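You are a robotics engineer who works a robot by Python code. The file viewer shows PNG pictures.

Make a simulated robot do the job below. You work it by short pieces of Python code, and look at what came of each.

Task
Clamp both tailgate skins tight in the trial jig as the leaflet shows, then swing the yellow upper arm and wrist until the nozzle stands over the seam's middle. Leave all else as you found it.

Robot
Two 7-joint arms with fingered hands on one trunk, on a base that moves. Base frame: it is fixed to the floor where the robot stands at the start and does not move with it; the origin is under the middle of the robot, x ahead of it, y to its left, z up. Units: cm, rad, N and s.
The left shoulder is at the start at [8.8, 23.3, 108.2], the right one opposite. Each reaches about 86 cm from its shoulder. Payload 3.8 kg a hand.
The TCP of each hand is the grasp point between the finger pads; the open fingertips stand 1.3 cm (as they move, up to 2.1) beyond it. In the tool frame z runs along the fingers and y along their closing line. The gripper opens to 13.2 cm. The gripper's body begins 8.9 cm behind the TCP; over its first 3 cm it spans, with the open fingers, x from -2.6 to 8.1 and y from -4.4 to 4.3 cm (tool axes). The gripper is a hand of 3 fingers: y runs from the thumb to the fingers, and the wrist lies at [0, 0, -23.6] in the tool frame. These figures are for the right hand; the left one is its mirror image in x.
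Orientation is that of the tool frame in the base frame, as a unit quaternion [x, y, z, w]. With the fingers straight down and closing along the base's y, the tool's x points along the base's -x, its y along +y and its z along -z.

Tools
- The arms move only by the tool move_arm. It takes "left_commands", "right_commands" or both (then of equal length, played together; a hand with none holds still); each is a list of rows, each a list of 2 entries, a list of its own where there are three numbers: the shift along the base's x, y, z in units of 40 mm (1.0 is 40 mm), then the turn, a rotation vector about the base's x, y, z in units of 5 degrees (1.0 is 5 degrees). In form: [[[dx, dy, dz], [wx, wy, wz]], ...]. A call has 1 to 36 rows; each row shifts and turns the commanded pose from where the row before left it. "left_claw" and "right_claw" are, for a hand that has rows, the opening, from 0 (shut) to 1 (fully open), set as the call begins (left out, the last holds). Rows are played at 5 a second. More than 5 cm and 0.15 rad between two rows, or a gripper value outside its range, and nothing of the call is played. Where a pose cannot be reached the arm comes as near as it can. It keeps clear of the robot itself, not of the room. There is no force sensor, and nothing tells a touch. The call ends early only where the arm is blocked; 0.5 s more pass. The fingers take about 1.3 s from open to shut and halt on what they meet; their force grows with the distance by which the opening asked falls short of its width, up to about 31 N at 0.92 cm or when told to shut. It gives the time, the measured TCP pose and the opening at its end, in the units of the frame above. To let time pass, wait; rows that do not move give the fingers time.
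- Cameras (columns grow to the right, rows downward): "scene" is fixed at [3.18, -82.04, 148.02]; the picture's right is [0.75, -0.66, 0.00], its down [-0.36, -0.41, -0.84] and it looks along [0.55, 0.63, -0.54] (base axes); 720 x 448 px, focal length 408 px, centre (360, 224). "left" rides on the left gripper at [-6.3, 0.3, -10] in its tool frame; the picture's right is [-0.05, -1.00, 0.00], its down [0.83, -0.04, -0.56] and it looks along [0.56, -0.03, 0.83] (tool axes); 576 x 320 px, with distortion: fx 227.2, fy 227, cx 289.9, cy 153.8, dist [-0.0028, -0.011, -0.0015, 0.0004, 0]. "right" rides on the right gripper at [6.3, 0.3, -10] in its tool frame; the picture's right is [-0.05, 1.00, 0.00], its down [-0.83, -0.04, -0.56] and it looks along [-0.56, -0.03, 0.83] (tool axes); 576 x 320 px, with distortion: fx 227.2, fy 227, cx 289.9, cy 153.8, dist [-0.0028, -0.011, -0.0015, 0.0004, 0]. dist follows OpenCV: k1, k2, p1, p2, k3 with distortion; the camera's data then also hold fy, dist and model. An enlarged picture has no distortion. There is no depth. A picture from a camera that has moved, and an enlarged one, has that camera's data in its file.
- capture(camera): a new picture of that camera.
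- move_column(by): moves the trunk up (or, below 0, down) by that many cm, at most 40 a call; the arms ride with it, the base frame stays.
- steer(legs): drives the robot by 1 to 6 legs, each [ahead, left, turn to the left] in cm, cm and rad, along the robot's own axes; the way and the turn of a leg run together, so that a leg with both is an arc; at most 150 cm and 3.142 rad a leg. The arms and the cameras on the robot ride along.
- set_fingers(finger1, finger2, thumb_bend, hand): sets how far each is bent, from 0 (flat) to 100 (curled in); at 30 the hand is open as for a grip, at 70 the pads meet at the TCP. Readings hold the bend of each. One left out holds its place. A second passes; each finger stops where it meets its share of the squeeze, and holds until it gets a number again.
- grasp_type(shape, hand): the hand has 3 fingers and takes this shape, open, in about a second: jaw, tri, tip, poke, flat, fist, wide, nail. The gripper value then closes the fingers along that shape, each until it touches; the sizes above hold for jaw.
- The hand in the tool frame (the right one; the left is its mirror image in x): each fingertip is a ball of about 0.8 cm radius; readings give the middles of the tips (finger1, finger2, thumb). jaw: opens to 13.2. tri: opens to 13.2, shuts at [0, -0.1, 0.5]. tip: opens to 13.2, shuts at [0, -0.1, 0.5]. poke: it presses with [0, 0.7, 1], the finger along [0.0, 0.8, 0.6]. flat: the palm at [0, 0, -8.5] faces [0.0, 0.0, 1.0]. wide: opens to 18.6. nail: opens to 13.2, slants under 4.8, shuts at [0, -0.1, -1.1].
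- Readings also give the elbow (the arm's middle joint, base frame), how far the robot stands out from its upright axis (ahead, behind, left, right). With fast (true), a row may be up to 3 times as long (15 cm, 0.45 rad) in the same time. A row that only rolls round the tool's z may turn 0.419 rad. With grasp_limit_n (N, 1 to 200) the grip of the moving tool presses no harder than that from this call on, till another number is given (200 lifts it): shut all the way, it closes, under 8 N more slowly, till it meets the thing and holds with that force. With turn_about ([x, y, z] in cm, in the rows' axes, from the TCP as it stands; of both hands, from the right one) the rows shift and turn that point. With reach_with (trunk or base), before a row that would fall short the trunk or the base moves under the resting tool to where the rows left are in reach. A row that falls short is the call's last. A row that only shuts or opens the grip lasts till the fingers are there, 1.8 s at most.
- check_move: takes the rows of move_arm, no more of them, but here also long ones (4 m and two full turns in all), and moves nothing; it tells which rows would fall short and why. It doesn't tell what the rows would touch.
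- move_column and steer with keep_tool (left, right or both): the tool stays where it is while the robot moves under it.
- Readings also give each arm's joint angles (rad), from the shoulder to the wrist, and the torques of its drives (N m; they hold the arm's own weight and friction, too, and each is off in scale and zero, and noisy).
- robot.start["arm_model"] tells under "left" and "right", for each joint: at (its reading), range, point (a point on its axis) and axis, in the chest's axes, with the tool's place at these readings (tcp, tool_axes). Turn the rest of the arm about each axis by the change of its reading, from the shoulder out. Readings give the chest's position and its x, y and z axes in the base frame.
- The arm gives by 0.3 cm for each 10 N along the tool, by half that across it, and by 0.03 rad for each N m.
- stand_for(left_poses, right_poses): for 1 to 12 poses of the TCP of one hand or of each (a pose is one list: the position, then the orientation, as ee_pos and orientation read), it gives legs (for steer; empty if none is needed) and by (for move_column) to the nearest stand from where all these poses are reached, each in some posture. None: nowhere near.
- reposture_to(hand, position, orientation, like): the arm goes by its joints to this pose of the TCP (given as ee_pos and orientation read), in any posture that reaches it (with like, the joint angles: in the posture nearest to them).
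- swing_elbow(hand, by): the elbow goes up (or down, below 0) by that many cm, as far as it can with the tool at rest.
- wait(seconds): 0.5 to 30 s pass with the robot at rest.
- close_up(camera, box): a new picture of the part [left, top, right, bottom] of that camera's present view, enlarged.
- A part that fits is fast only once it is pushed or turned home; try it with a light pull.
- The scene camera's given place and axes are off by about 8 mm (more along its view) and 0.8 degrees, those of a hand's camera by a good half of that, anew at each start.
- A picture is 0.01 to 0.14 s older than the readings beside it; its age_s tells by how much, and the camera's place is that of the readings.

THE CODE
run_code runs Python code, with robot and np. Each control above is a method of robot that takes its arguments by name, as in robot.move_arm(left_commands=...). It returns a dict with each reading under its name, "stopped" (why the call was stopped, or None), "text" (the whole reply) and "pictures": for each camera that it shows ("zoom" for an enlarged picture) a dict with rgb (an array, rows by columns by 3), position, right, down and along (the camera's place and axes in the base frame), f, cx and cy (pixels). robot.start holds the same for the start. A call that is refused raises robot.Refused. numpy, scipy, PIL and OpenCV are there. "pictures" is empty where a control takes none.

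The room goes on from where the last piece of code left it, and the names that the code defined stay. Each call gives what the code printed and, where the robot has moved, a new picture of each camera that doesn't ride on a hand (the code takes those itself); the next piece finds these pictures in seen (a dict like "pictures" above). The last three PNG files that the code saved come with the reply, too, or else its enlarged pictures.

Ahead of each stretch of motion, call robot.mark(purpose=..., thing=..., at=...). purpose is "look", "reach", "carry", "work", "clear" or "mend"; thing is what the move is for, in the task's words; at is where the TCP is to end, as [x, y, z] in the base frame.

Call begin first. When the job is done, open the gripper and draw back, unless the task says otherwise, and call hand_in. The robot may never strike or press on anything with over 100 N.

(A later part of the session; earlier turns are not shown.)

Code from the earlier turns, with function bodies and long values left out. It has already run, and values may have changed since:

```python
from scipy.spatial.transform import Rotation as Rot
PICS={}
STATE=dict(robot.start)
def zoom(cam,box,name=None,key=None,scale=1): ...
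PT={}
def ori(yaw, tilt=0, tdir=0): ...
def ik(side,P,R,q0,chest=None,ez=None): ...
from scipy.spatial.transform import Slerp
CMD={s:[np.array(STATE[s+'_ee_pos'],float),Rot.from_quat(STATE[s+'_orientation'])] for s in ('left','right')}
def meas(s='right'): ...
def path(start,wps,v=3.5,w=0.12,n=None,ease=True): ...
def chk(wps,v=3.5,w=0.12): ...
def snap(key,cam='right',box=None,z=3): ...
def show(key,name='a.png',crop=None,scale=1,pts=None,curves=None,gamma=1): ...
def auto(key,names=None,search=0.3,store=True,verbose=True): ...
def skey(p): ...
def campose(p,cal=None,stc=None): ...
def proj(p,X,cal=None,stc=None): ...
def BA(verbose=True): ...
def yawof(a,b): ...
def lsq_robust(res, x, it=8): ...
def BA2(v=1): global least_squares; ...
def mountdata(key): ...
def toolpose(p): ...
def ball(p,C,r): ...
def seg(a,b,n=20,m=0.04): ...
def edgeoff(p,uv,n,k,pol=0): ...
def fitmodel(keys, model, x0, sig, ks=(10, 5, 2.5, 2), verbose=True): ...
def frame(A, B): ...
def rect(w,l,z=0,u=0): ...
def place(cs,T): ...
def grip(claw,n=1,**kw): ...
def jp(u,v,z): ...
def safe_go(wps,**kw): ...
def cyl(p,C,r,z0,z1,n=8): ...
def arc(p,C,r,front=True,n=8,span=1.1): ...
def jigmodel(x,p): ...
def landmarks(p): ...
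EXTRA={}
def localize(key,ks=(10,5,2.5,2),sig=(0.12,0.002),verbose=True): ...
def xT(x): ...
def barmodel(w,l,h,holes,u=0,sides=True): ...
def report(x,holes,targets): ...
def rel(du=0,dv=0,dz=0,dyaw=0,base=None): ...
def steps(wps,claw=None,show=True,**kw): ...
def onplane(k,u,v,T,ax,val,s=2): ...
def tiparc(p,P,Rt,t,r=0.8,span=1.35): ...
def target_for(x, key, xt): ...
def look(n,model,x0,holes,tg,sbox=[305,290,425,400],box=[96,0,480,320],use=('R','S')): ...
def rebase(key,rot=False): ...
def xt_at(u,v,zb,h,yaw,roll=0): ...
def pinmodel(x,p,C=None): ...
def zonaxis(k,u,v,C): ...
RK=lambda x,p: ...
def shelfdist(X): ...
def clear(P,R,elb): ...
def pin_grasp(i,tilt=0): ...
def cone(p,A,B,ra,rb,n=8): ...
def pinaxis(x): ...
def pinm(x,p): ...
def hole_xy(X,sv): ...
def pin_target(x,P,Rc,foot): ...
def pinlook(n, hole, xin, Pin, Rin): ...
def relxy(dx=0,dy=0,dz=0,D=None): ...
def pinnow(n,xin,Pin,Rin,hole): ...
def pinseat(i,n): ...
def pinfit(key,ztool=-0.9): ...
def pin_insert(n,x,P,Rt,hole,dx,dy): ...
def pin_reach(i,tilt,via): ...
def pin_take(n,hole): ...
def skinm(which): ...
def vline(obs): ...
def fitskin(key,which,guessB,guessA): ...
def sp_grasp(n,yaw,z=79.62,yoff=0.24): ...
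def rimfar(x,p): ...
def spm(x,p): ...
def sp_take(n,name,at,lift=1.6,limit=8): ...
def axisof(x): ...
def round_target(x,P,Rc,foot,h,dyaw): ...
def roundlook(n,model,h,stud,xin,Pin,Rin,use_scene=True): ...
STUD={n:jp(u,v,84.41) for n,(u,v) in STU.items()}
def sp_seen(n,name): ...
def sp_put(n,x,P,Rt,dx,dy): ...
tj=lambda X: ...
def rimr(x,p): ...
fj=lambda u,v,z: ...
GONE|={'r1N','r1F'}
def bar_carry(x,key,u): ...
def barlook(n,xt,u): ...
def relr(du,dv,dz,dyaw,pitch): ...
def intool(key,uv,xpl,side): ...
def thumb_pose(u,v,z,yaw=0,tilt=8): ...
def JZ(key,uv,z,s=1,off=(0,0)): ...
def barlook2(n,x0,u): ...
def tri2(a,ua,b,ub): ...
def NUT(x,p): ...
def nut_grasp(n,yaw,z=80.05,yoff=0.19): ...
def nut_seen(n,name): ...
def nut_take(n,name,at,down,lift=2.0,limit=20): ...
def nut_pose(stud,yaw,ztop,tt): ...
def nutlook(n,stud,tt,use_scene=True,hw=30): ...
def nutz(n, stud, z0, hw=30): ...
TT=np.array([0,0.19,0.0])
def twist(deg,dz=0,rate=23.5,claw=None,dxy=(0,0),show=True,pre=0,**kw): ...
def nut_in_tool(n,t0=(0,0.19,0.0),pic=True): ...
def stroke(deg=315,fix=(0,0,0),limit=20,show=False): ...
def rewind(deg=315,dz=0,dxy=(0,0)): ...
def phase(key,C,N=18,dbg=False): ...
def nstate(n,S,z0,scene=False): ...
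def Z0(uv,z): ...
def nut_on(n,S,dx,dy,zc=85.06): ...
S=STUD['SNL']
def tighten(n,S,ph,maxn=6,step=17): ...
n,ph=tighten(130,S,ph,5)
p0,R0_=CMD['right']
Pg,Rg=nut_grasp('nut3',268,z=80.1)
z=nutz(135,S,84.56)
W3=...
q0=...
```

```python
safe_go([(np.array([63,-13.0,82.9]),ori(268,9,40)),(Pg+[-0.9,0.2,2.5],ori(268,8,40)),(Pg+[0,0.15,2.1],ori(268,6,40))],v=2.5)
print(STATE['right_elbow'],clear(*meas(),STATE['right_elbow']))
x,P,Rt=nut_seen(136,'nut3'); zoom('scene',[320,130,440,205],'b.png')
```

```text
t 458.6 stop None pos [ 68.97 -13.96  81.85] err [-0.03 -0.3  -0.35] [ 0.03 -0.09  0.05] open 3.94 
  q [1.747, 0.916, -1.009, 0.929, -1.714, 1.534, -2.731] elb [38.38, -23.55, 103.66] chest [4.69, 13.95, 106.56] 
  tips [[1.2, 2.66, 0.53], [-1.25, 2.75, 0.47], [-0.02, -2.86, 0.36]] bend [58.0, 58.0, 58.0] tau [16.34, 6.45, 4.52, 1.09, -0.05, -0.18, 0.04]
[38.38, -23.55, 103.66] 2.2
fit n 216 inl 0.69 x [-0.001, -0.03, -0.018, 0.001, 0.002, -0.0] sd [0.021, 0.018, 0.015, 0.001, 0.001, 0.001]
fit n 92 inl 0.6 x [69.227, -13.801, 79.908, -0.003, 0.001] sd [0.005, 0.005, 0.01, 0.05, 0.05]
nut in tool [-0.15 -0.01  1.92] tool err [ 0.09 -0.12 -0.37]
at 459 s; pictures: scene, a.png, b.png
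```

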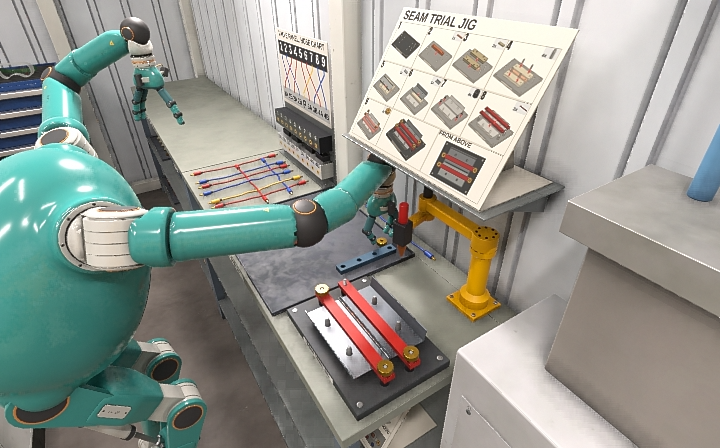

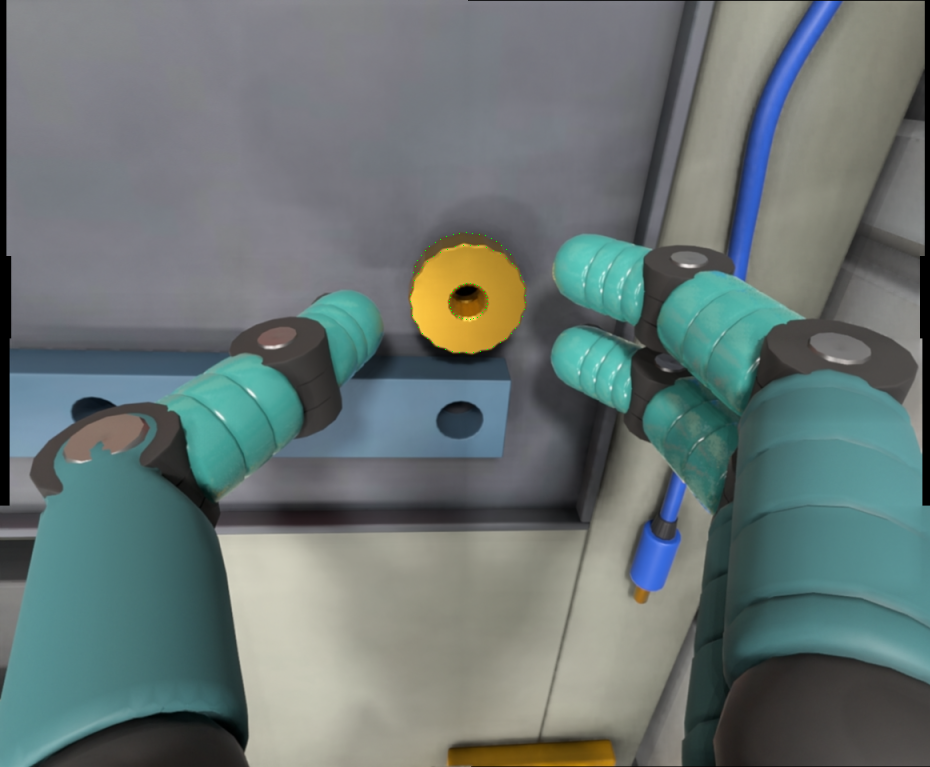

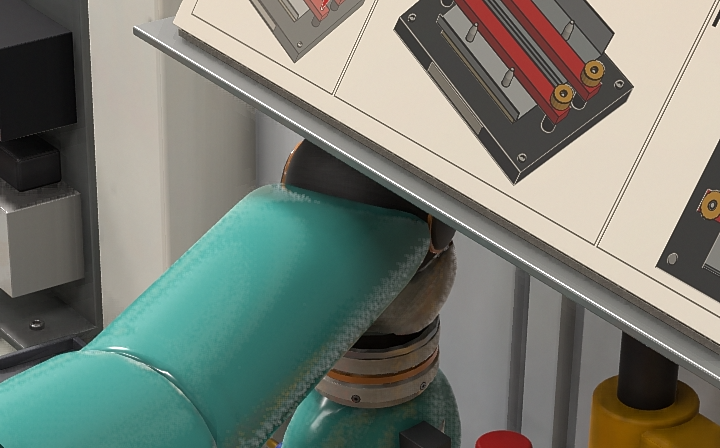

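```python
Pc=np.array([68.99,-13.69,80.29])
steps([(Pc+[0,0,1.45],ori(268,4.5,40)),(Pc+[0,0,0.85],ori(268,2.3,40)),(Pc+[0,0,0.35],ori(268,0.7,40)),(Pc+[0,0,0.08],Rg),(Pc,Rg)])
grip(0,n=6,grasp_limit_n=20); GONE.add('nut3'); EXTRA.pop('nut3',None)
S=STUD['SFL']; EXTRA.pop('SNL',None); EXTRA['nSNL']=lambda p:NUT([*STUD['SNL'][:2],84.57,0,0],p)[:2]
robot.mark(purpose='carry',thing='fourth brass nut onto its stud',at=[47.4,-24.0,85])
steps([(Pc+[0,0,0.25],Rg),(Pc+[-0.2,0.05,0.8],ori(268,1.5,40)),(Pc+[-0.8,0.2,1.3],ori(268,4,40))])
t=nut_in_tool(137,(0,0.18,0.08)); print(clear(*meas(),STATE['right_elbow']))
```

```text
t 460.0 stop None pos [ 68.9  -13.89  79.93] err [-0.09 -0.2  -0.36] [-0.09 -0.24 -0.27] open 3.94 
  q [1.787, 0.813, -1.065, 0.756, -1.745, 1.581, -2.789] elb [40.16, -20.07, 103.7] chest [4.68, 13.94, 106.57] 
  tips [[1.2, 2.66, 0.53], [-1.25, 2.75, 0.47], [-0.02, -2.86, 0.36]] bend [58.0, 58.0, 58.0] tau [17.26, 5.03, 3.81, 0.52, 0.02, -0.05, -0.04]
t 462.3 stop None pos [ 68.91 -13.86  79.91] err [-0.08 -0.17 -0.38] [ 0.08 -0.08 -0.11] open 2.18 
  q [1.787, 0.813, -1.065, 0.756, -1.745, 1.581, -2.789] elb [40.16, -20.07, 103.7] chest [4.68, 13.94, 106.57] 
  tips [[1.16, 1.98, 0.52], [-1.23, 1.93, 0.47], [-0.04, -1.95, 0.44]] bend [63.0, 64.0, 64.0] tau [17.26, 5.64, 3.94, 0.83, -0.01, -0.04, -0.01]
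t 463.4 stop None pos [ 68.1  -13.7   81.35] err [-0.09 -0.21 -0.24] [-0.2  -0.38 -0.04] open 2.18 
  q [1.742, 0.918, -1.025, 0.958, -1.719, 1.553, -2.702] elb [38.04, -23.81, 103.62] chest [4.68, 13.94, 106.57] 
  tips [[1.28, 1.89, 0.47], [-1.23, 1.93, 0.47], [0.0, -1.79, 0.31]] bend [63.0, 64.0, 64.0] tau [16.99, 5.64, 4.95, 0.68, 0.12, -0.04, -0.04]
top in tool [0.04 0.23 0.1 ] tool err [-0.06 -0.13 -0.34]
2.1
at 463 s; pictures: scene, a.png
```

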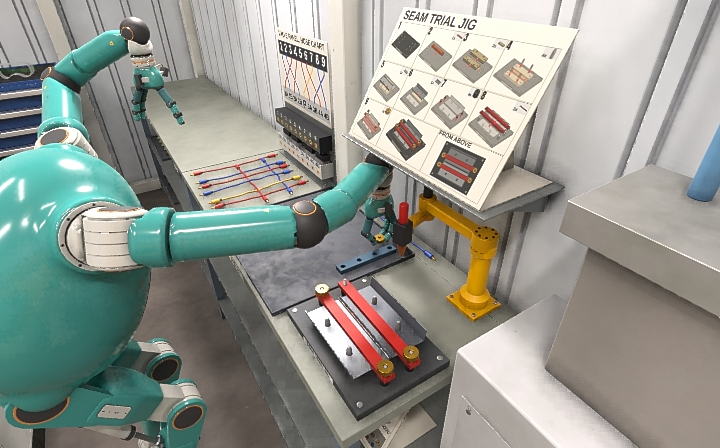

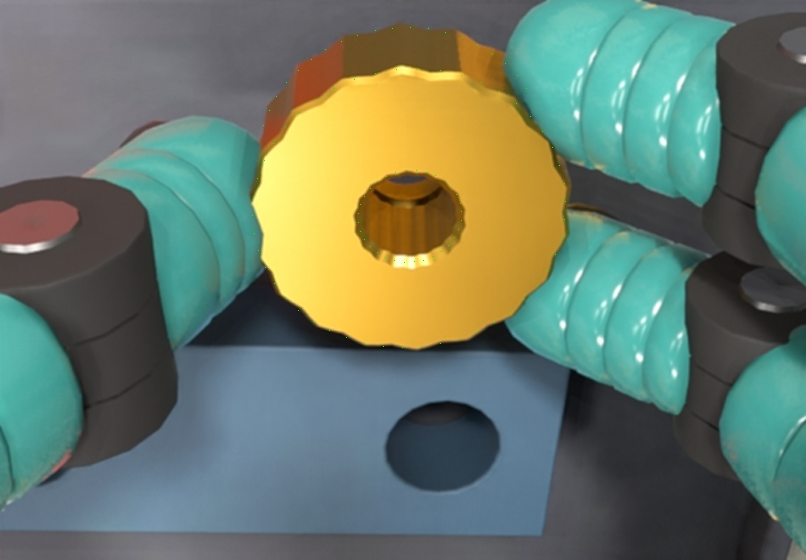

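```python
tt=t.copy(); P1,R1=nut_pose(S,275,86.4,tt); P1=P1+[0.02,0.17,0.27]
W=[(np.array([63,-13.0,82.6]),ori(268,9,40)),(np.array([56,-13.2,83.9]),ori(269,8,40)),(np.array([50.5,-17,87.8]),ori(272,3,40)),(P1+[0.4,1.5,1.3],R1),(P1,R1)]
q0=np.array(STATE['right_joint angles']); mn=[]
for Pn,R in path(CMD['right'],W,2.5,0.1):
    q0,e,pts=ik('right',Pn,R,q0); mn.append(clear(Pn,R,pts[3]+[0,0,2]))
print(mn,q0[6])
if min(mn)<1.2: raise SystemExit
safe_go(W,v=2.8)
x,P,Rt=nutlook(138,S,tt)
```

```text
[2.1, 2.2, 1.9, 1.8, 2.5, 3.7, 4.5, 5.1, 5.8, 6.6, 7.1, 7.5, 7.6, 7.7] -2.5892689837009875
t 466.4 stop None pos [ 47.19 -24.1   86.49] err [-0.04 -0.2  -0.28] [-0.24 -0.09 -0.06] open 2.21 
  q [1.412, 1.66, -0.869, 1.901, -1.447, 1.541, -2.59] elb [21.19, -39.36, 110.78] chest [4.61, 14.0, 106.84] 
  tips [[1.21, 2.0, 0.47], [-1.23, 1.93, 0.47], [0.0, -1.79, 0.31]] bend [63.0, 64.0, 64.0] tau [9.01, 8.13, 6.11, -0.6, -0.06, 0.04, 0.06]
fit n 659 inl 0.48 x [-0.0, 0.013, 0.08, 0.003, 0.002, -0.001] sd [0.011, 0.005, 0.008, 0.0, 0.001, 0.0]
fit n 129 inl 0.59 x [47.447, -24.003, 86.384, -1.701, 0.504] sd [0.004, 0.004, 0.006, 0.307, 0.356]
foot [ 47.43 -24.05  84.78] off [-0.01 -0.04] tilt [-1.7  0.5] tool err [-0.04 -0.2  -0.36] top in tool [0.08 0.26 0.03]
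at 466 s; pictures: scene, a.png, b.png
```

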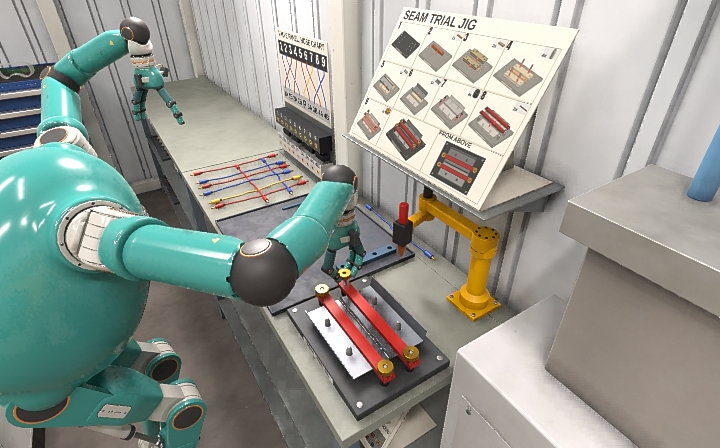

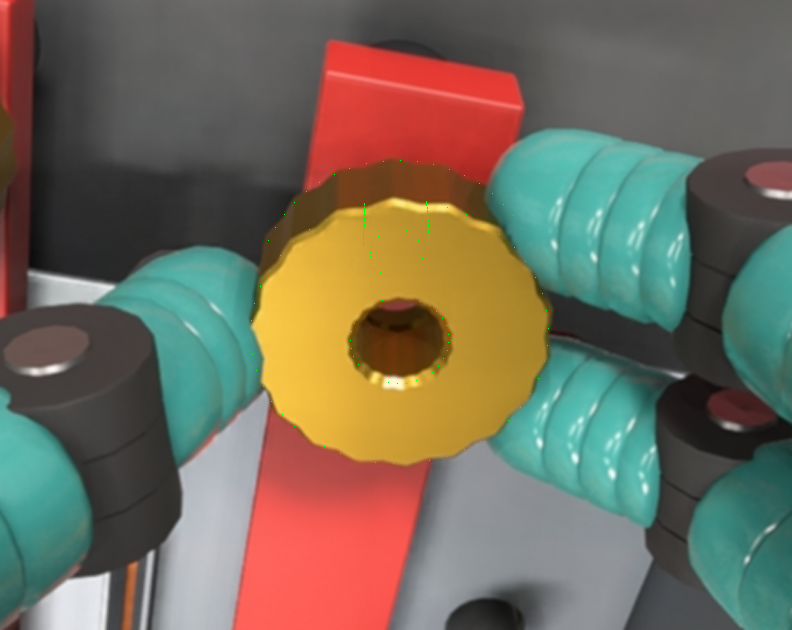

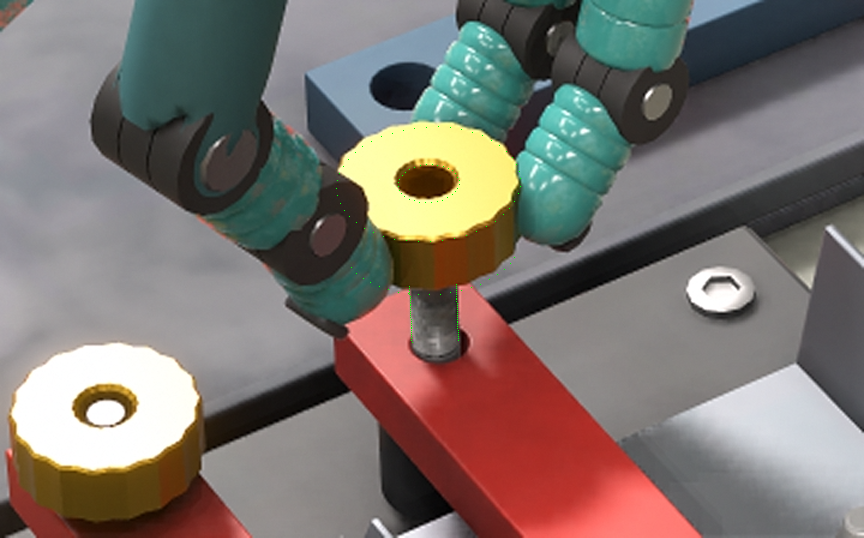

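```python
y=nut_on(139,S,0.0,0.0,85.18)
if abs(y[0]-85.08)>0.06: raise SystemExit
robot.mark(purpose='work',thing='fourth brass nut (screw down)',at=[47.4,-24.0,84.7])
r=twist(-310,-0.11)
rewind(317,dz=0.35,dxy=(0.03,0)); y=nutz(140,S,84.97); t=nut_in_tool(140,(0,0.19,0.1)); print(CMD['right'][1].apply(t-TT),CMD['right'][0]+CMD['right'][1].apply(TT)-S,STATE['right_joint angles'][6])
```

```text
t 467.7 stop None pos [ 47.26 -24.2   85.06] err [ 0.03 -0.3  -0.12] [-0.39 -0.26 -0.22] open 2.2 
  q [1.386, 1.649, -0.878, 1.902, -1.47, 1.51, -2.587] elb [21.64, -39.56, 110.1] chest [4.57, 14.0, 106.84] 
  tips [[1.2, 1.89, 0.51], [-1.18, 1.83, 0.51], [0.0, -1.79, 0.31]] bend [63.0, 64.0, 64.0] tau [7.91, 7.29, 5.56, -0.06, 0.28, -0.54, -0.04]
nut top z 85.09 side 0.003 (hole only [85.1   0.01] 0.85 )
t 471.1 stop None pos [ 47.35 -24.36  84.73] err [ 0.04 -0.32 -0.34] [ 0.16 -0.65 -0.17] open 2.19 
  q [1.477, 1.679, -0.986, 1.904, -1.445, 1.468, 2.81] elb [21.41, -39.05, 111.04] chest [4.75, 14.0, 106.4] 
  tips [[1.19, 1.89, 0.4], [-1.2, 1.9, 0.37], [0.0, -1.79, 0.31]] bend [64.0, 64.0, 64.0] tau [6.77, 5.7, 4.85, -0.29, 0.47, -0.13, -0.03]
nut top z 84.983 side 0.009 (hole only [84.99  0.01] 0.75 )
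top in tool [-0.02  0.25 -0.05] tool err [-0.1  -0.21 -0.56]
[ 0.06 -0.01  0.05] [0.01 0.13 1.01] -2.714
at 476 s; pictures: scene, b.png, a.png
```

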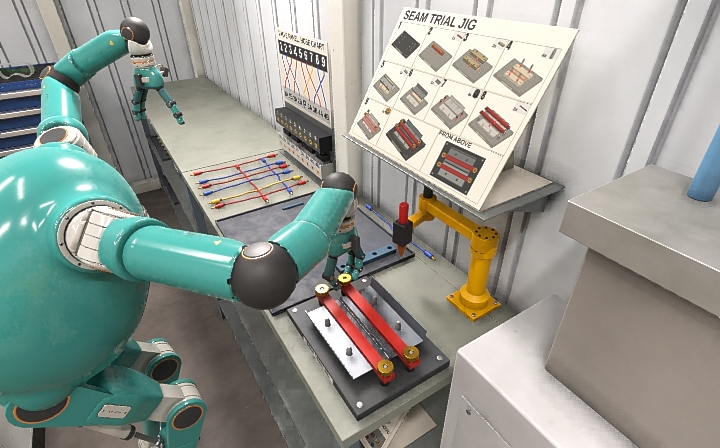

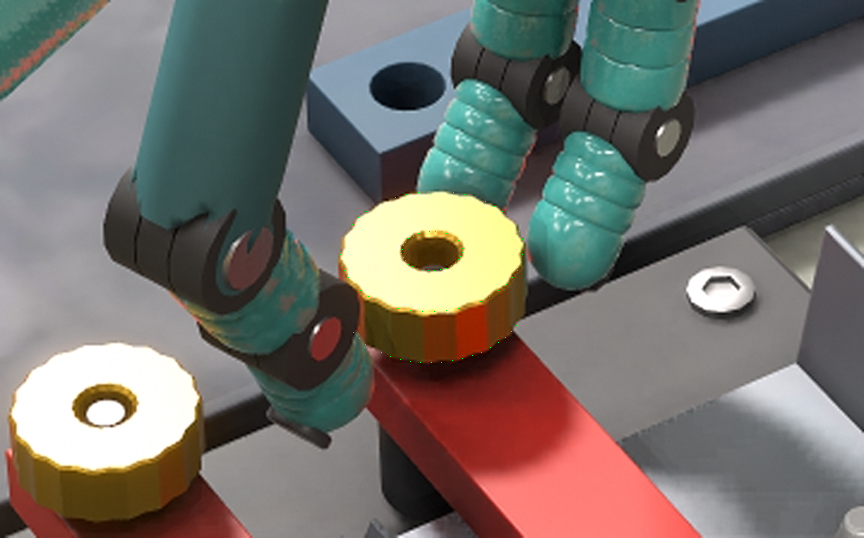

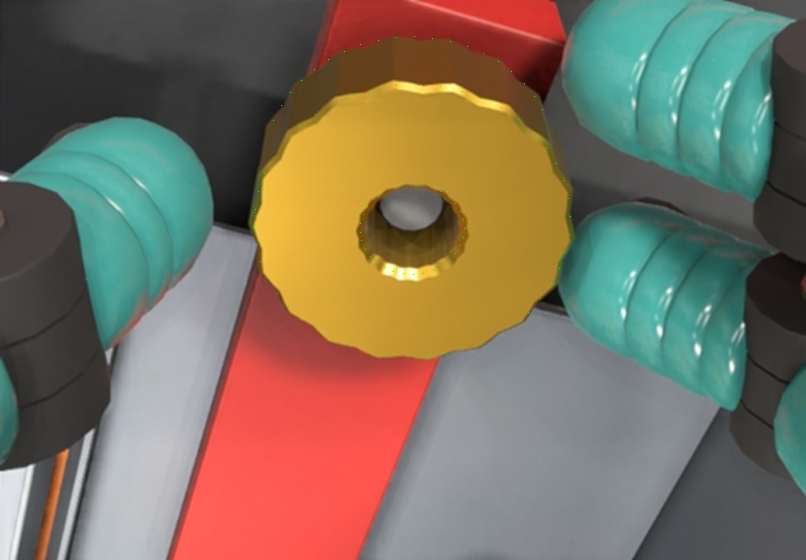

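```python
def fixfrom(t,want=0.12):
    d=CMD['right'][1].apply(t-TT); return (0.5*d[0],0.5*d[1],want-t[2])
for i in range(3):
    r=stroke(fix=fixfrom(t),show=True)
    if abs(STATE['right_joint torques'][6])>0.25: print('torque'); raise SystemExit
    rewind(); t=nut_in_tool(141+i,(0,0.19,0.1))
y=nutz(143,S,84.65)
```

```text
t 479.9 stop None pos [ 47.4  -24.36  84.93] err [ 0.02 -0.31 -0.55] [ 0.26 -0.32 -0.35] open 2.1 
  q [1.452, 1.665, -0.979, 1.895, -1.452, 1.464, 2.777] elb [21.41, -39.31, 111.19] chest [4.65, 13.86, 106.99] 
  tips [[1.25, 1.88, 0.47], [-1.17, 1.81, 0.49], [0.0, -1.93, 0.42]] bend [63.0, 64.0, 64.0] tau [9.03, 8.22, 6.85, -0.09, 0.5, 0.12, 0.05]
top in tool [0.05 0.17 0.12] tool err [-0.04 -0.18 -0.48]
t 489.4 stop None pos [ 47.24 -24.36  84.82] err [-0.12 -0.33 -0.56] [-0.18 -0.19 -0.24] open 2.16 
  q [1.447, 1.662, -0.965, 1.897, -1.457, 1.477, 2.779] elb [21.24, -39.27, 110.58] chest [4.62, 13.95, 106.81] 
  tips [[1.22, 1.85, 0.5], [-1.15, 1.85, 0.47], [0.05, -1.96, 0.42]] bend [64.0, 64.0, 64.0] tau [7.84, 7.78, 5.66, 0.25, 0.53, 0.19, 0.06]
top in tool [-0.01  0.18  0.06] tool err [-0.11 -0.25 -0.52]
t 498.5 stop None pos [ 47.31 -24.26  84.75] err [-0.05 -0.23 -0.58] [ 0.12 -0.39 -0.35] open 2.12 
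  q [1.459, 1.667, -0.991, 1.899, -1.454, 1.461, 2.78] elb [21.28, -39.19, 111.08] chest [4.61, 13.9, 106.89] 
  tips [[1.24, 1.88, 0.43], [-1.18, 1.8, 0.57], [-0.05, -1.83, 0.39]] bend [64.0, 64.0, 64.0] tau [7.92, 7.64, 5.78, 0.11, 0.52, 0.12, 0.05]
top in tool [0.01 0.13 0.18] tool err [-0.12 -0.28 -0.5 ]
nut top z 84.655 side -0.002 (hole only [84.65  0.01] 0.575 )
at 503 s; pictures: scene, a.png, b.png
```

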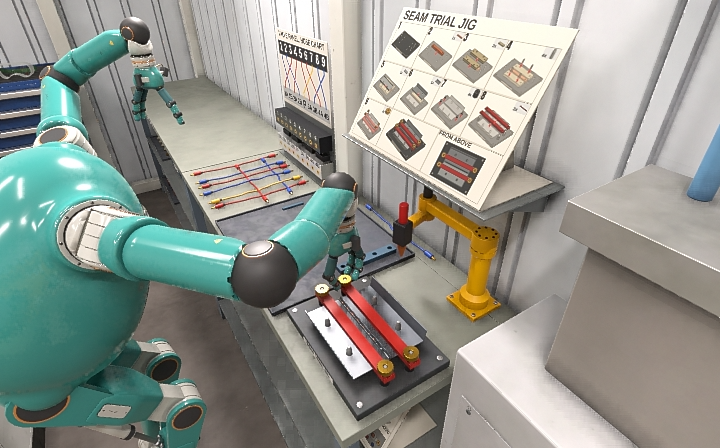

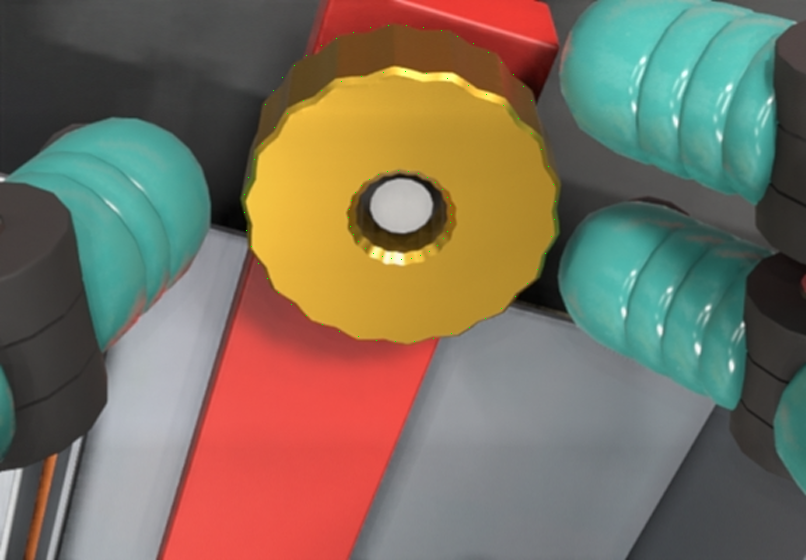

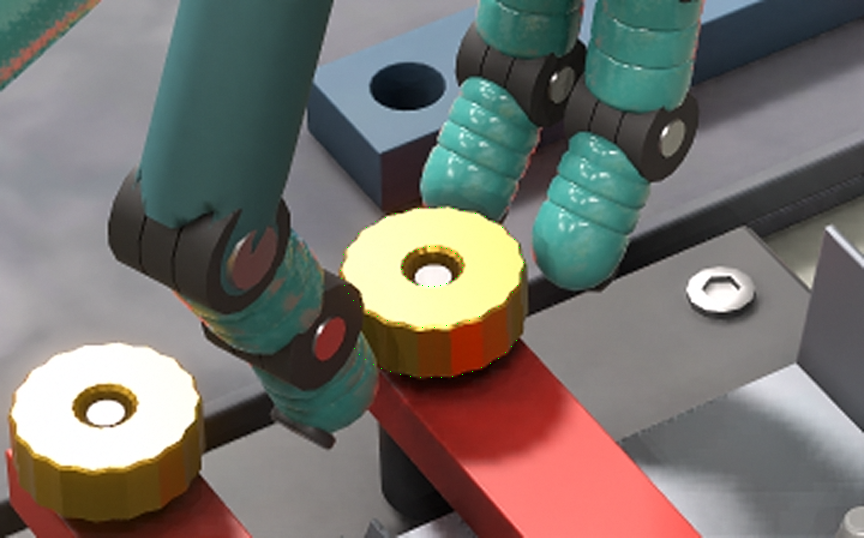

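```python
def tighten(n,S,ph,maxn=6,step=17):
    for i in range(maxn):
        if STATE['right_joint angles'][6]+np.radians(step)>2.97: print('wrist at its end'); break
        r=twist(-step,0,rate=17,show=False); ph1=nstate(n+i,S,84.56); d=(ph-ph1+1.5)%20-1.5; ph=ph1; print('   nut turned',round(d,1),'q7',STATE['right_joint angles'][6])
        if d<5: break
    return n+i,ph
robot.mark(purpose='work',thing='fourth brass nut (screw tight)',at=[47.4,-24.0,84.75])
r=stroke(250,fix=fixfrom(t,0.2),limit=200,show=True); ph=nstate(144,S,84.57)
n,ph=tighten(145,S,ph,5,16)
```

```text
t 507.2 stop None pos [ 47.59 -24.26  84.63] err [ 0.05 -0.22 -0.63] [ 0.14 -0.08 -0.2 ] open 2.17 
  q [1.41, 1.644, -0.929, 1.883, -1.464, 1.487, 1.641] elb [21.79, -39.71, 110.37] chest [4.65, 13.97, 106.9] 
  tips [[1.21, 1.84, 0.5], [-1.27, 1.75, 0.49], [-0.07, -1.8, 0.32]] bend [64.0, 64.0, 64.0] tau [8.54, 9.33, 6.2, -0.35, 0.34, 0.55, 0.22]
top in tool [0.02 0.23 0.11] tool err [ 0.07 -0.06 -0.63]
phase (13.2, 0.017) hand yaw 31.8 rel 1.4 tau7 0.22 tips [[1.21, 1.84, 0.5], [-1.27, 1.75, 0.49], [-0.07, -1.8, 0.32]]
top in tool [0.03 0.19 0.05] tool err [ 0.11 -0.15 -0.56]
phase (0.5, 0.017) hand yaw 16.2 rel 4.3 tau7 0.33 tips [[1.21, 1.84, 0.5], [-1.27, 1.75, 0.49], [-0.07, -1.8, 0.32]]
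   nut turned 12.7 q7 1.909
top in tool [-0.17  0.11  0.06] tool err [-0.09 -0.02 -0.57]
phase (14.8, 0.023) hand yaw 0.3 rel 14.5 tau7 0.42 tips [[1.24, 1.54, 0.42], [-1.23, 1.86, 0.49], [-0.07, -1.59, 0.27]]
   nut turned 5.7 q7 2.19
top in tool [-0.44  0.16  0.11] tool err [-0.43 -0.   -0.56]
phase (8.9, 0.023) hand yaw -15.8 rel 4.7 tau7 0.36 tips [[1.21, 1.3, 0.4], [-1.18, 1.98, 0.53], [-0.07, -1.59, 0.27]]
   nut turned 5.9 q7 2.477
top in tool [-0.62  0.17  0.03] tool err [-0.41  0.11 -0.55]
phase (8.6, 0.009) hand yaw -32.1 rel 0.7 tau7 0.12 tips [[1.25, 0.82, 0.22], [-1.22, 1.96, 0.5], [0.04, -1.41, 0.19]]
   nut turned 0.3 q7 2.77
at 510 s; pictures: scene, a.png
```

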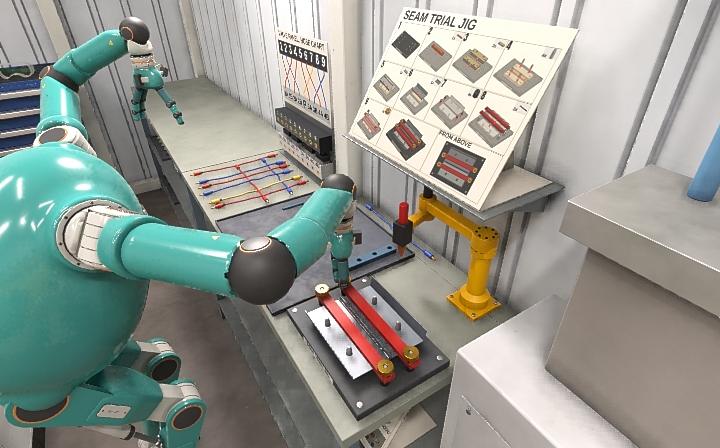

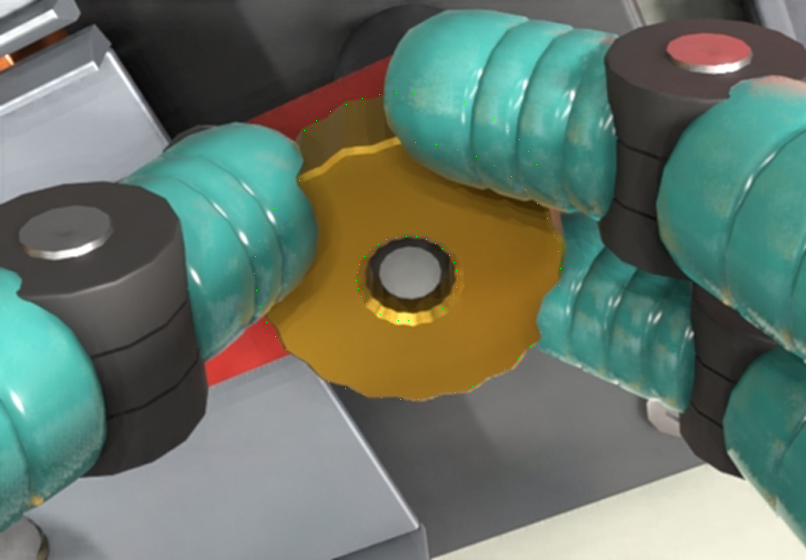

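```python
r=twist(124,0.05,claw=3.5/13.2,pre=2,show=False); t=nut_in_tool(150,(0,0.19,0.1)); p=PICS['R150']; P,Rt=toolpose(p); ph0=phase('R150',P+Rt@t); print(ph0)
f=fixfrom(t,-0.2); print(f)
steps([relxy(*f)],show=False)
r=twist(-13,0,rate=13,claw=0,pre=6,grasp_limit_n=200); ph=nstate(151,S,84.57); print('turned',(ph0[0]-ph+1.5)%20-1.5)
r=twist(-13,0,rate=13); ph2=nstate(152,S,84.57); print('turned',(ph-ph2+1.5)%20-1.5)
```

```text
top in tool [-0.02  0.05  0.24] tool err [-0.18 -0.12 -0.57]
(2.6, 0.023)
(np.float64(0.06925348853115952), np.float64(0.011992730853129562), np.float64(-0.44354646941738757))
t 516.4 stop None pos [ 47.77 -23.85  84.57] err [ 0.08  0.05 -0.3 ] [0.18 0.15 0.61] open 1.82 
  q [1.433, 1.639, -0.944, 1.881, -1.463, 1.489, 0.813] elb [21.83, -39.08, 110.27] chest [4.65, 14.1, 106.65] 
  tips [[1.18, 1.57, 0.47], [-1.22, 1.13, 0.3], [-0.01, -1.41, 0.19]] bend [65.0, 69.0, 65.0] tau [6.51, 8.97, 3.53, -1.49, -0.45, 0.93, 0.3]
top in tool [0.25 0.21 0.05] tool err [-0.01  0.16 -0.3 ]
phase (1.0, 0.016) hand yaw 79.5 rel 1.5 tau7 0.3 tips [[1.18, 1.57, 0.47], [-1.22, 1.13, 0.3], [-0.01, -1.41, 0.19]]
turned 1.6
t 517.2 stop None pos [ 47.71 -23.88  84.66] err [ 0.03  0.06 -0.21] [ 0.28 -0.23  0.9 ] open 1.81 
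  q [1.428, 1.644, -0.939, 1.883, -1.463, 1.482, 1.033] elb [22.0, -39.4, 110.42] chest [4.68, 14.08, 106.65] 
  tips [[1.18, 1.57, 0.47], [-1.22, 1.13, 0.3], [-0.01, -1.41, 0.19]] bend [65.0, 69.0, 65.0] tau [5.39, 9.39, 3.56, -0.99, 0.13, 1.24, 0.47]
top in tool [ 0.27  0.21 -0.01] tool err [ 0.14  0.04 -0.38]
phase (9.9, 0.016) hand yaw 66.9 rel 3.0 tau7 0.47 tips [[1.18, 1.57, 0.47], [-1.22, 1.13, 0.3], [-0.01, -1.41, 0.19]]
turned 11.1
at 517 s; pictures: scene, a.png
```

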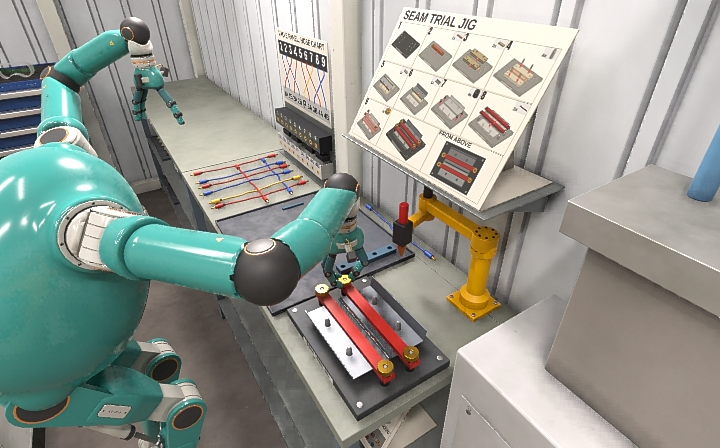

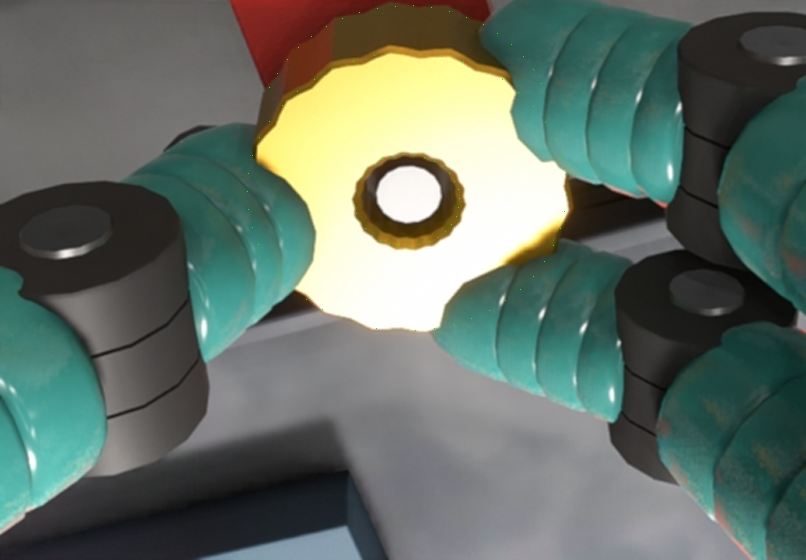

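```python
n,ph=tighten(153,S,ph2,4,14)
```

```text
top in tool [0.17 0.22 0.02] tool err [ 0.12 -0.11 -0.39]
phase (2.2, 0.019) hand yaw 52.8 rel 9.4 tau7 0.35 tips [[1.12, 1.45, 0.54], [-1.18, 1.18, 0.26], [0.01, -1.49, 0.15]]
   nut turned 7.7 q7 1.269
top in tool [-0.13  0.25 -0.06] tool err [-0.08 -0.19 -0.3 ]
phase (2.1, 0.018) hand yaw 38.3 rel 3.8 tau7 0.3 tips [[1.2, 1.21, 0.37], [-1.23, 1.49, 0.38], [-0.01, -1.49, 0.23]]
   nut turned 0.1 q7 1.524
at 519 s; pictures: scene, a.png
```

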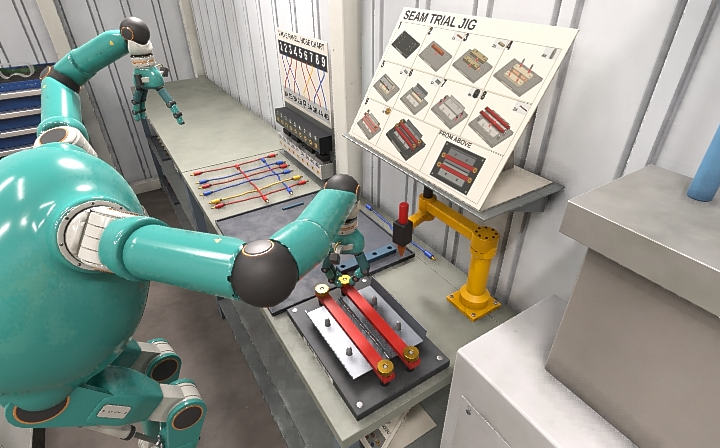

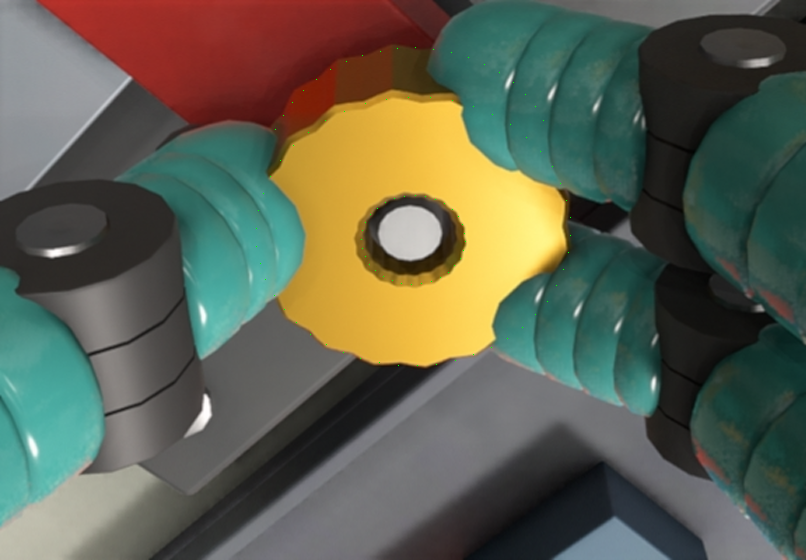

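```python
def goto_nut(S,yaw,n,mid=None,ztop=84.57):
    p0,R0_=CMD['right']; zerr=meas()[0][2]-p0[2]
    steps([(p0,R0_),relxy(0,0,0.7),relxy(0,0,2.0)],claw=3.7/13.2,show=False)
    zerr=meas()[0][2]-CMD['right'][0][2]
    Pn,Rn=nut_pose(S,yaw,ztop,np.array([0.1,0.19,0.1])); Pn=Pn+[0.03,0.15,-zerr]
    robot.mark(purpose='reach',thing='brass nut (tighten again)',at=[float(a) for a in Pn])
    p0=CMD['right'][0]; sl=Slerp([0,1],Rot.concatenate([R0_,Rn]))
    safe_go([(0.5*(p0+Pn)*[1,1,0]+[0,0,p0[2]+0.5],sl(0.6)),(Pn+[0,0,1.9],Rn),(Pn+[0,0,0.35],Rn)],v=3.0,w=0.2,fast=True)
    t=nut_in_tool(n,(0.1,0.19,0.45)); P,Rt=toolpose(PICS[f'R{n}']); ph=phase(f'R{n}',P+Rt@t); print('phase',ph); return t,ph[0]
def retighten(n,S,t,ph,want=0.05):
    robot.mark(purpose='work',thing='brass nut (tighten again)',at=[float(S[0]),float(S[1]),84.65])
    d=CMD['right'][1].apply(t-[0.15,0.19,0]); p1=relxy(0.6*d[0],0.6*d[1],want-t[2])
    steps([p1],show=False)
    r=twist(-16,0,rate=16,claw=0,pre=7,grasp_limit_n=200); ph1=nstate(n,S,84.57); d=(ph-ph1+1.5)%20-1.5; print('   nut turned',round(d,1))
    return tighten(n+1,S,ph1,4,16)
robot.mark(purpose='clear',thing='fourth brass nut',at=[47.4,-24.0,87])
S=STUD['SNL']; t,ph=goto_nut(S,98,157)
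```

```text
t 522.7 stop None pos [ 41.6  -23.09  84.78] err [-0.11 -0.24 -0.6 ] [0.23 0.26 0.03] open 3.65 
  q [1.356, 1.812, -0.923, 2.122, -1.408, 1.389, 0.572] elb [17.59, -40.39, 113.3] chest [4.61, 14.02, 106.78] 
  tips [[1.18, 2.58, 0.44], [-1.17, 2.62, 0.51], [0.02, -2.76, 0.36]] bend [59.0, 59.0, 59.0] tau [7.24, 7.43, 5.55, -1.1, -0.04, 0.11, 0.04]
top in tool [0.1  0.06 0.28] tool err [-0.15 -0.06 -0.64]
phase (5.8, 0.022)
at 523 s; pictures: scene, a.png
```

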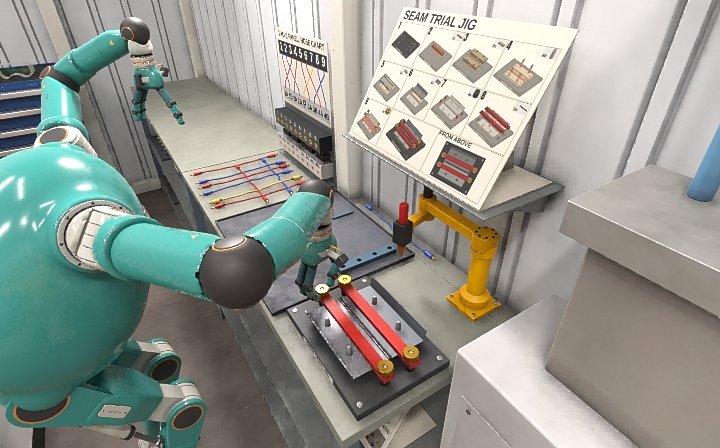

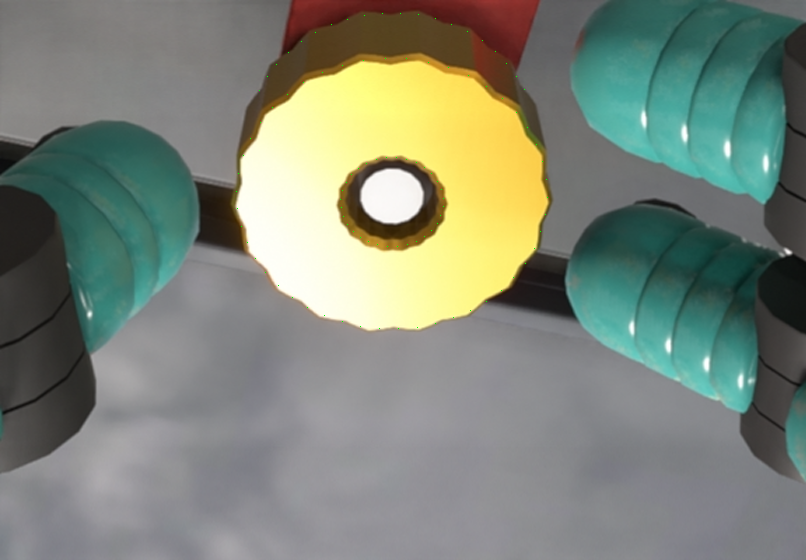

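```python
n,ph=retighten(158,S,t,ph,want=-0.05)
```

```text
t 526.3 stop None pos [ 41.72 -22.97  84.59] err [-0.06 -0.11 -0.45] [0.41 0.05 0.54] open 2.03 
  q [1.346, 1.803, -0.916, 2.117, -1.415, 1.386, 0.845] elb [17.49, -40.24, 112.94] chest [4.62, 14.05, 106.78] 
  tips [[1.22, 1.62, 0.43], [-1.15, 1.3, 0.34], [-0.05, -1.44, 0.18]] bend [65.0, 68.0, 65.0] tau [6.47, 8.71, 5.0, -1.12, 0.01, 0.62, 0.54]
top in tool [0.2  0.22 0.05] tool err [ 0.01 -0.12 -0.39]
phase (4.2, 0.018) hand yaw 82.5 rel 1.7 tau7 0.54 tips [[1.22, 1.62, 0.43], [-1.15, 1.3, 0.34], [-0.05, -1.44, 0.18]]
   nut turned 1.6
top in tool [0.01 0.22 0.07] tool err [-0.03 -0.15 -0.51]
phase (18.6, 0.014) hand yaw 66.5 rel 12.1 tau7 0.41 tips [[1.17, 1.54, 0.38], [-1.24, 1.4, 0.43], [-0.05, -1.44, 0.18]]
   nut turned 5.6 q7 1.121
top in tool [-0.26  0.26 -0.  ] tool err [-0.2  -0.73 -0.52]
phase (19.2, 0.022) hand yaw 50.4 rel 8.8 tau7 0.41 tips [[1.15, 1.17, 0.39], [-1.22, 1.74, 0.33], [-0.05, -1.44, 0.18]]
   nut turned -0.6 q7 1.396
at 528 s; pictures: scene, a.png
```

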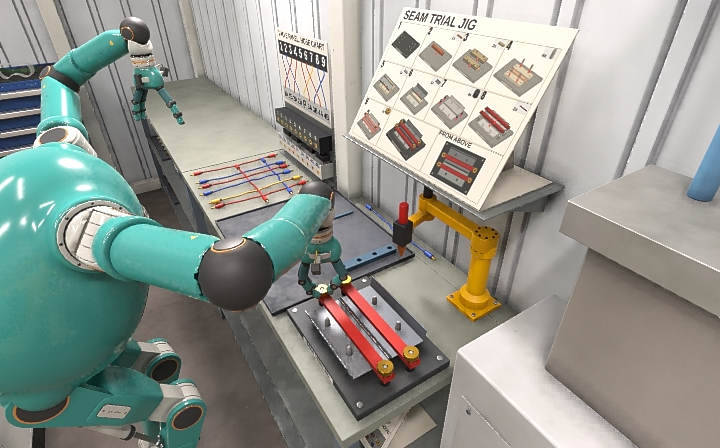

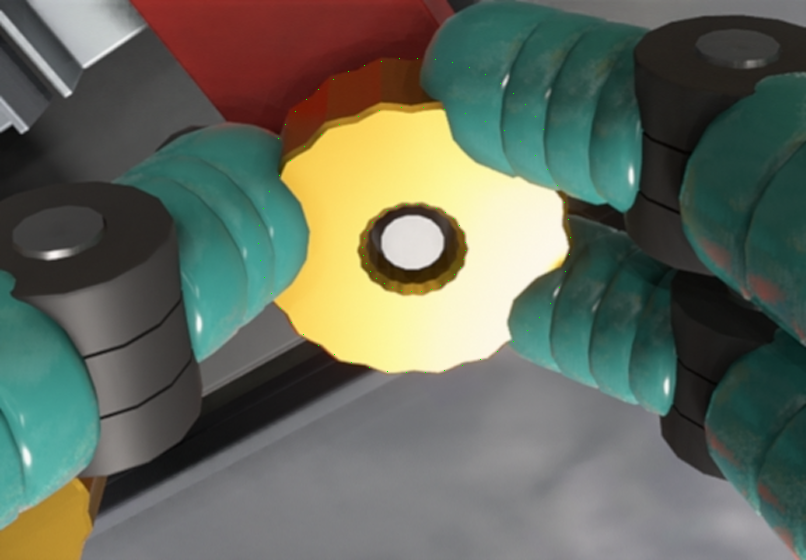

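```python
robot.mark(purpose='clear',thing='third brass nut',at=[41.5,-23.1,87])
S=STUD['SNR']; t,ph=goto_nut(S,100,162)
if abs(t[0])>0.35 or abs(t[1]-0.19)>0.3 or abs(t[2]-0.35)>0.4: raise SystemExit
n,ph=retighten(163,S,t,ph,want=0.0)
```

```text
t 532.3 stop None pos [ 37.9  -47.8   85.05] err [-0.09 -0.24 -0.46] [ 0.13  0.34 -0.02] open 3.81 
  q [1.248, 2.091, -1.21, 1.574, -1.115, 1.206, -0.37] elb [10.64, -39.92, 118.41] chest [4.56, 13.95, 106.66] 
  tips [[1.11, 2.63, 0.46], [-1.19, 2.59, 0.46], [0.01, -2.83, 0.4]] bend [59.0, 59.0, 58.0] tau [4.01, 11.37, 5.18, -2.16, -0.05, -0.07, 0.05]
top in tool [0.02 0.08 0.43] tool err [-0.07 -0.28 -0.54]
phase (14.3, 0.023)
t 535.8 stop None pos [ 37.94 -47.76  84.45] err [-0.1  -0.23 -0.64] [0.19 0.48 0.41] open 2.21 
  q [1.216, 2.082, -1.19, 1.573, -1.114, 1.196, -0.094] elb [11.06, -39.99, 118.23] chest [4.57, 13.92, 106.66] 
  tips [[1.19, 1.79, 0.49], [-1.17, 1.68, 0.51], [-0.02, -1.88, 0.3]] bend [64.0, 65.0, 63.0] tau [4.57, 11.52, 5.81, -2.69, 0.56, 0.12, 0.42]
top in tool [ 0.09  0.13 -0.01] tool err [-0.29 -0.21 -0.55]
phase (13.2, 0.022) hand yaw 84.4 rel 8.8 tau7 0.42 tips [[1.19, 1.79, 0.49], [-1.17, 1.68, 0.51], [-0.02, -1.88, 0.3]]
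   nut turned 1.1
top in tool [ 0.15  0.18 -0.02] tool err [ 0.09 -0.28 -0.55]
phase (5.3, 0.022) hand yaw 68.4 rel 16.9 tau7 0.24 tips [[1.2, 1.45, 0.45], [-1.22, 1.28, 0.4], [0.03, -1.46, 0.21]]
   nut turned 7.9 q7 0.182
top in tool [-0.21  0.14 -0.01] tool err [-0.29 -0.51 -0.43]
phase (4.2, 0.011) hand yaw 51.7 rel 12.5 tau7 -0.16 tips [[1.21, 1.07, 0.25], [-1.2, 1.46, 0.54], [0.03, -1.46, 0.21]]
   nut turned 1.1 q7 0.468
at 537 s; pictures: scene, a.png
```

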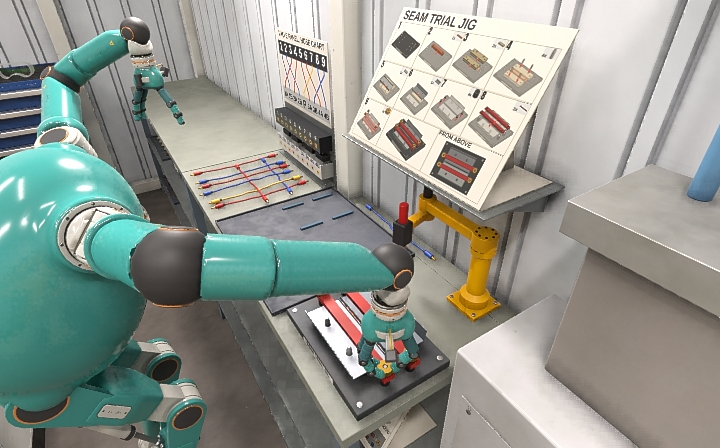

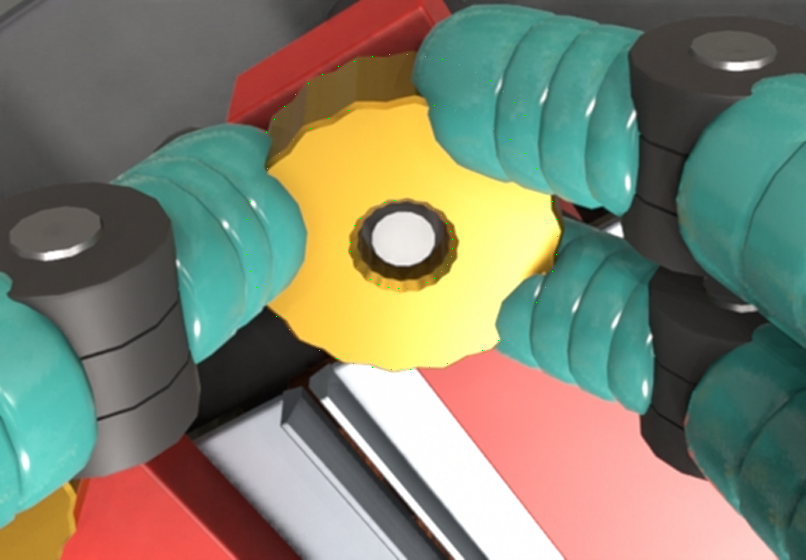

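```python
print(STATE['right_joint torques'])
robot.mark(purpose='clear',thing='first brass nut',at=[37.8,-47.85,87])
S=STUD['SFR']; t,ph=goto_nut(S,100,167)
z=nutz(167,STUD['SNR'],84.56); print(phase('S167',[*STUD['SNR'][:2],z[0]]))
```

```text
[4.95, 8.09, 6.31, -0.1, 1.22, -0.34, -0.16]
t 540.8 stop None pos [ 43.92 -48.71  85.04] err [-0.   -0.25 -0.52] [ 0.13  0.34 -0.02] open 3.71 
  q [1.286, 1.88, -1.089, 1.328, -1.227, 1.363, -0.361] elb [15.66, -40.2, 113.84] chest [4.66, 13.91, 106.63] 
  tips [[1.23, 2.55, 0.52], [-1.22, 2.53, 0.51], [0.0, -2.81, 0.45]] bend [59.0, 59.0, 59.0] tau [5.79, 11.72, 5.18, -1.65, -0.06, -0.06, 0.04]
top in tool [0.05 0.16 0.41] tool err [-0.01 -0.06 -0.61]
phase (0.6, 0.024)
nut top z 84.553 side 0.012 (hole only [84.49 -0.  ] 0.475 )
(10.8, 0.021)
at 541 s; pictures: scene, a.png, b.png
```

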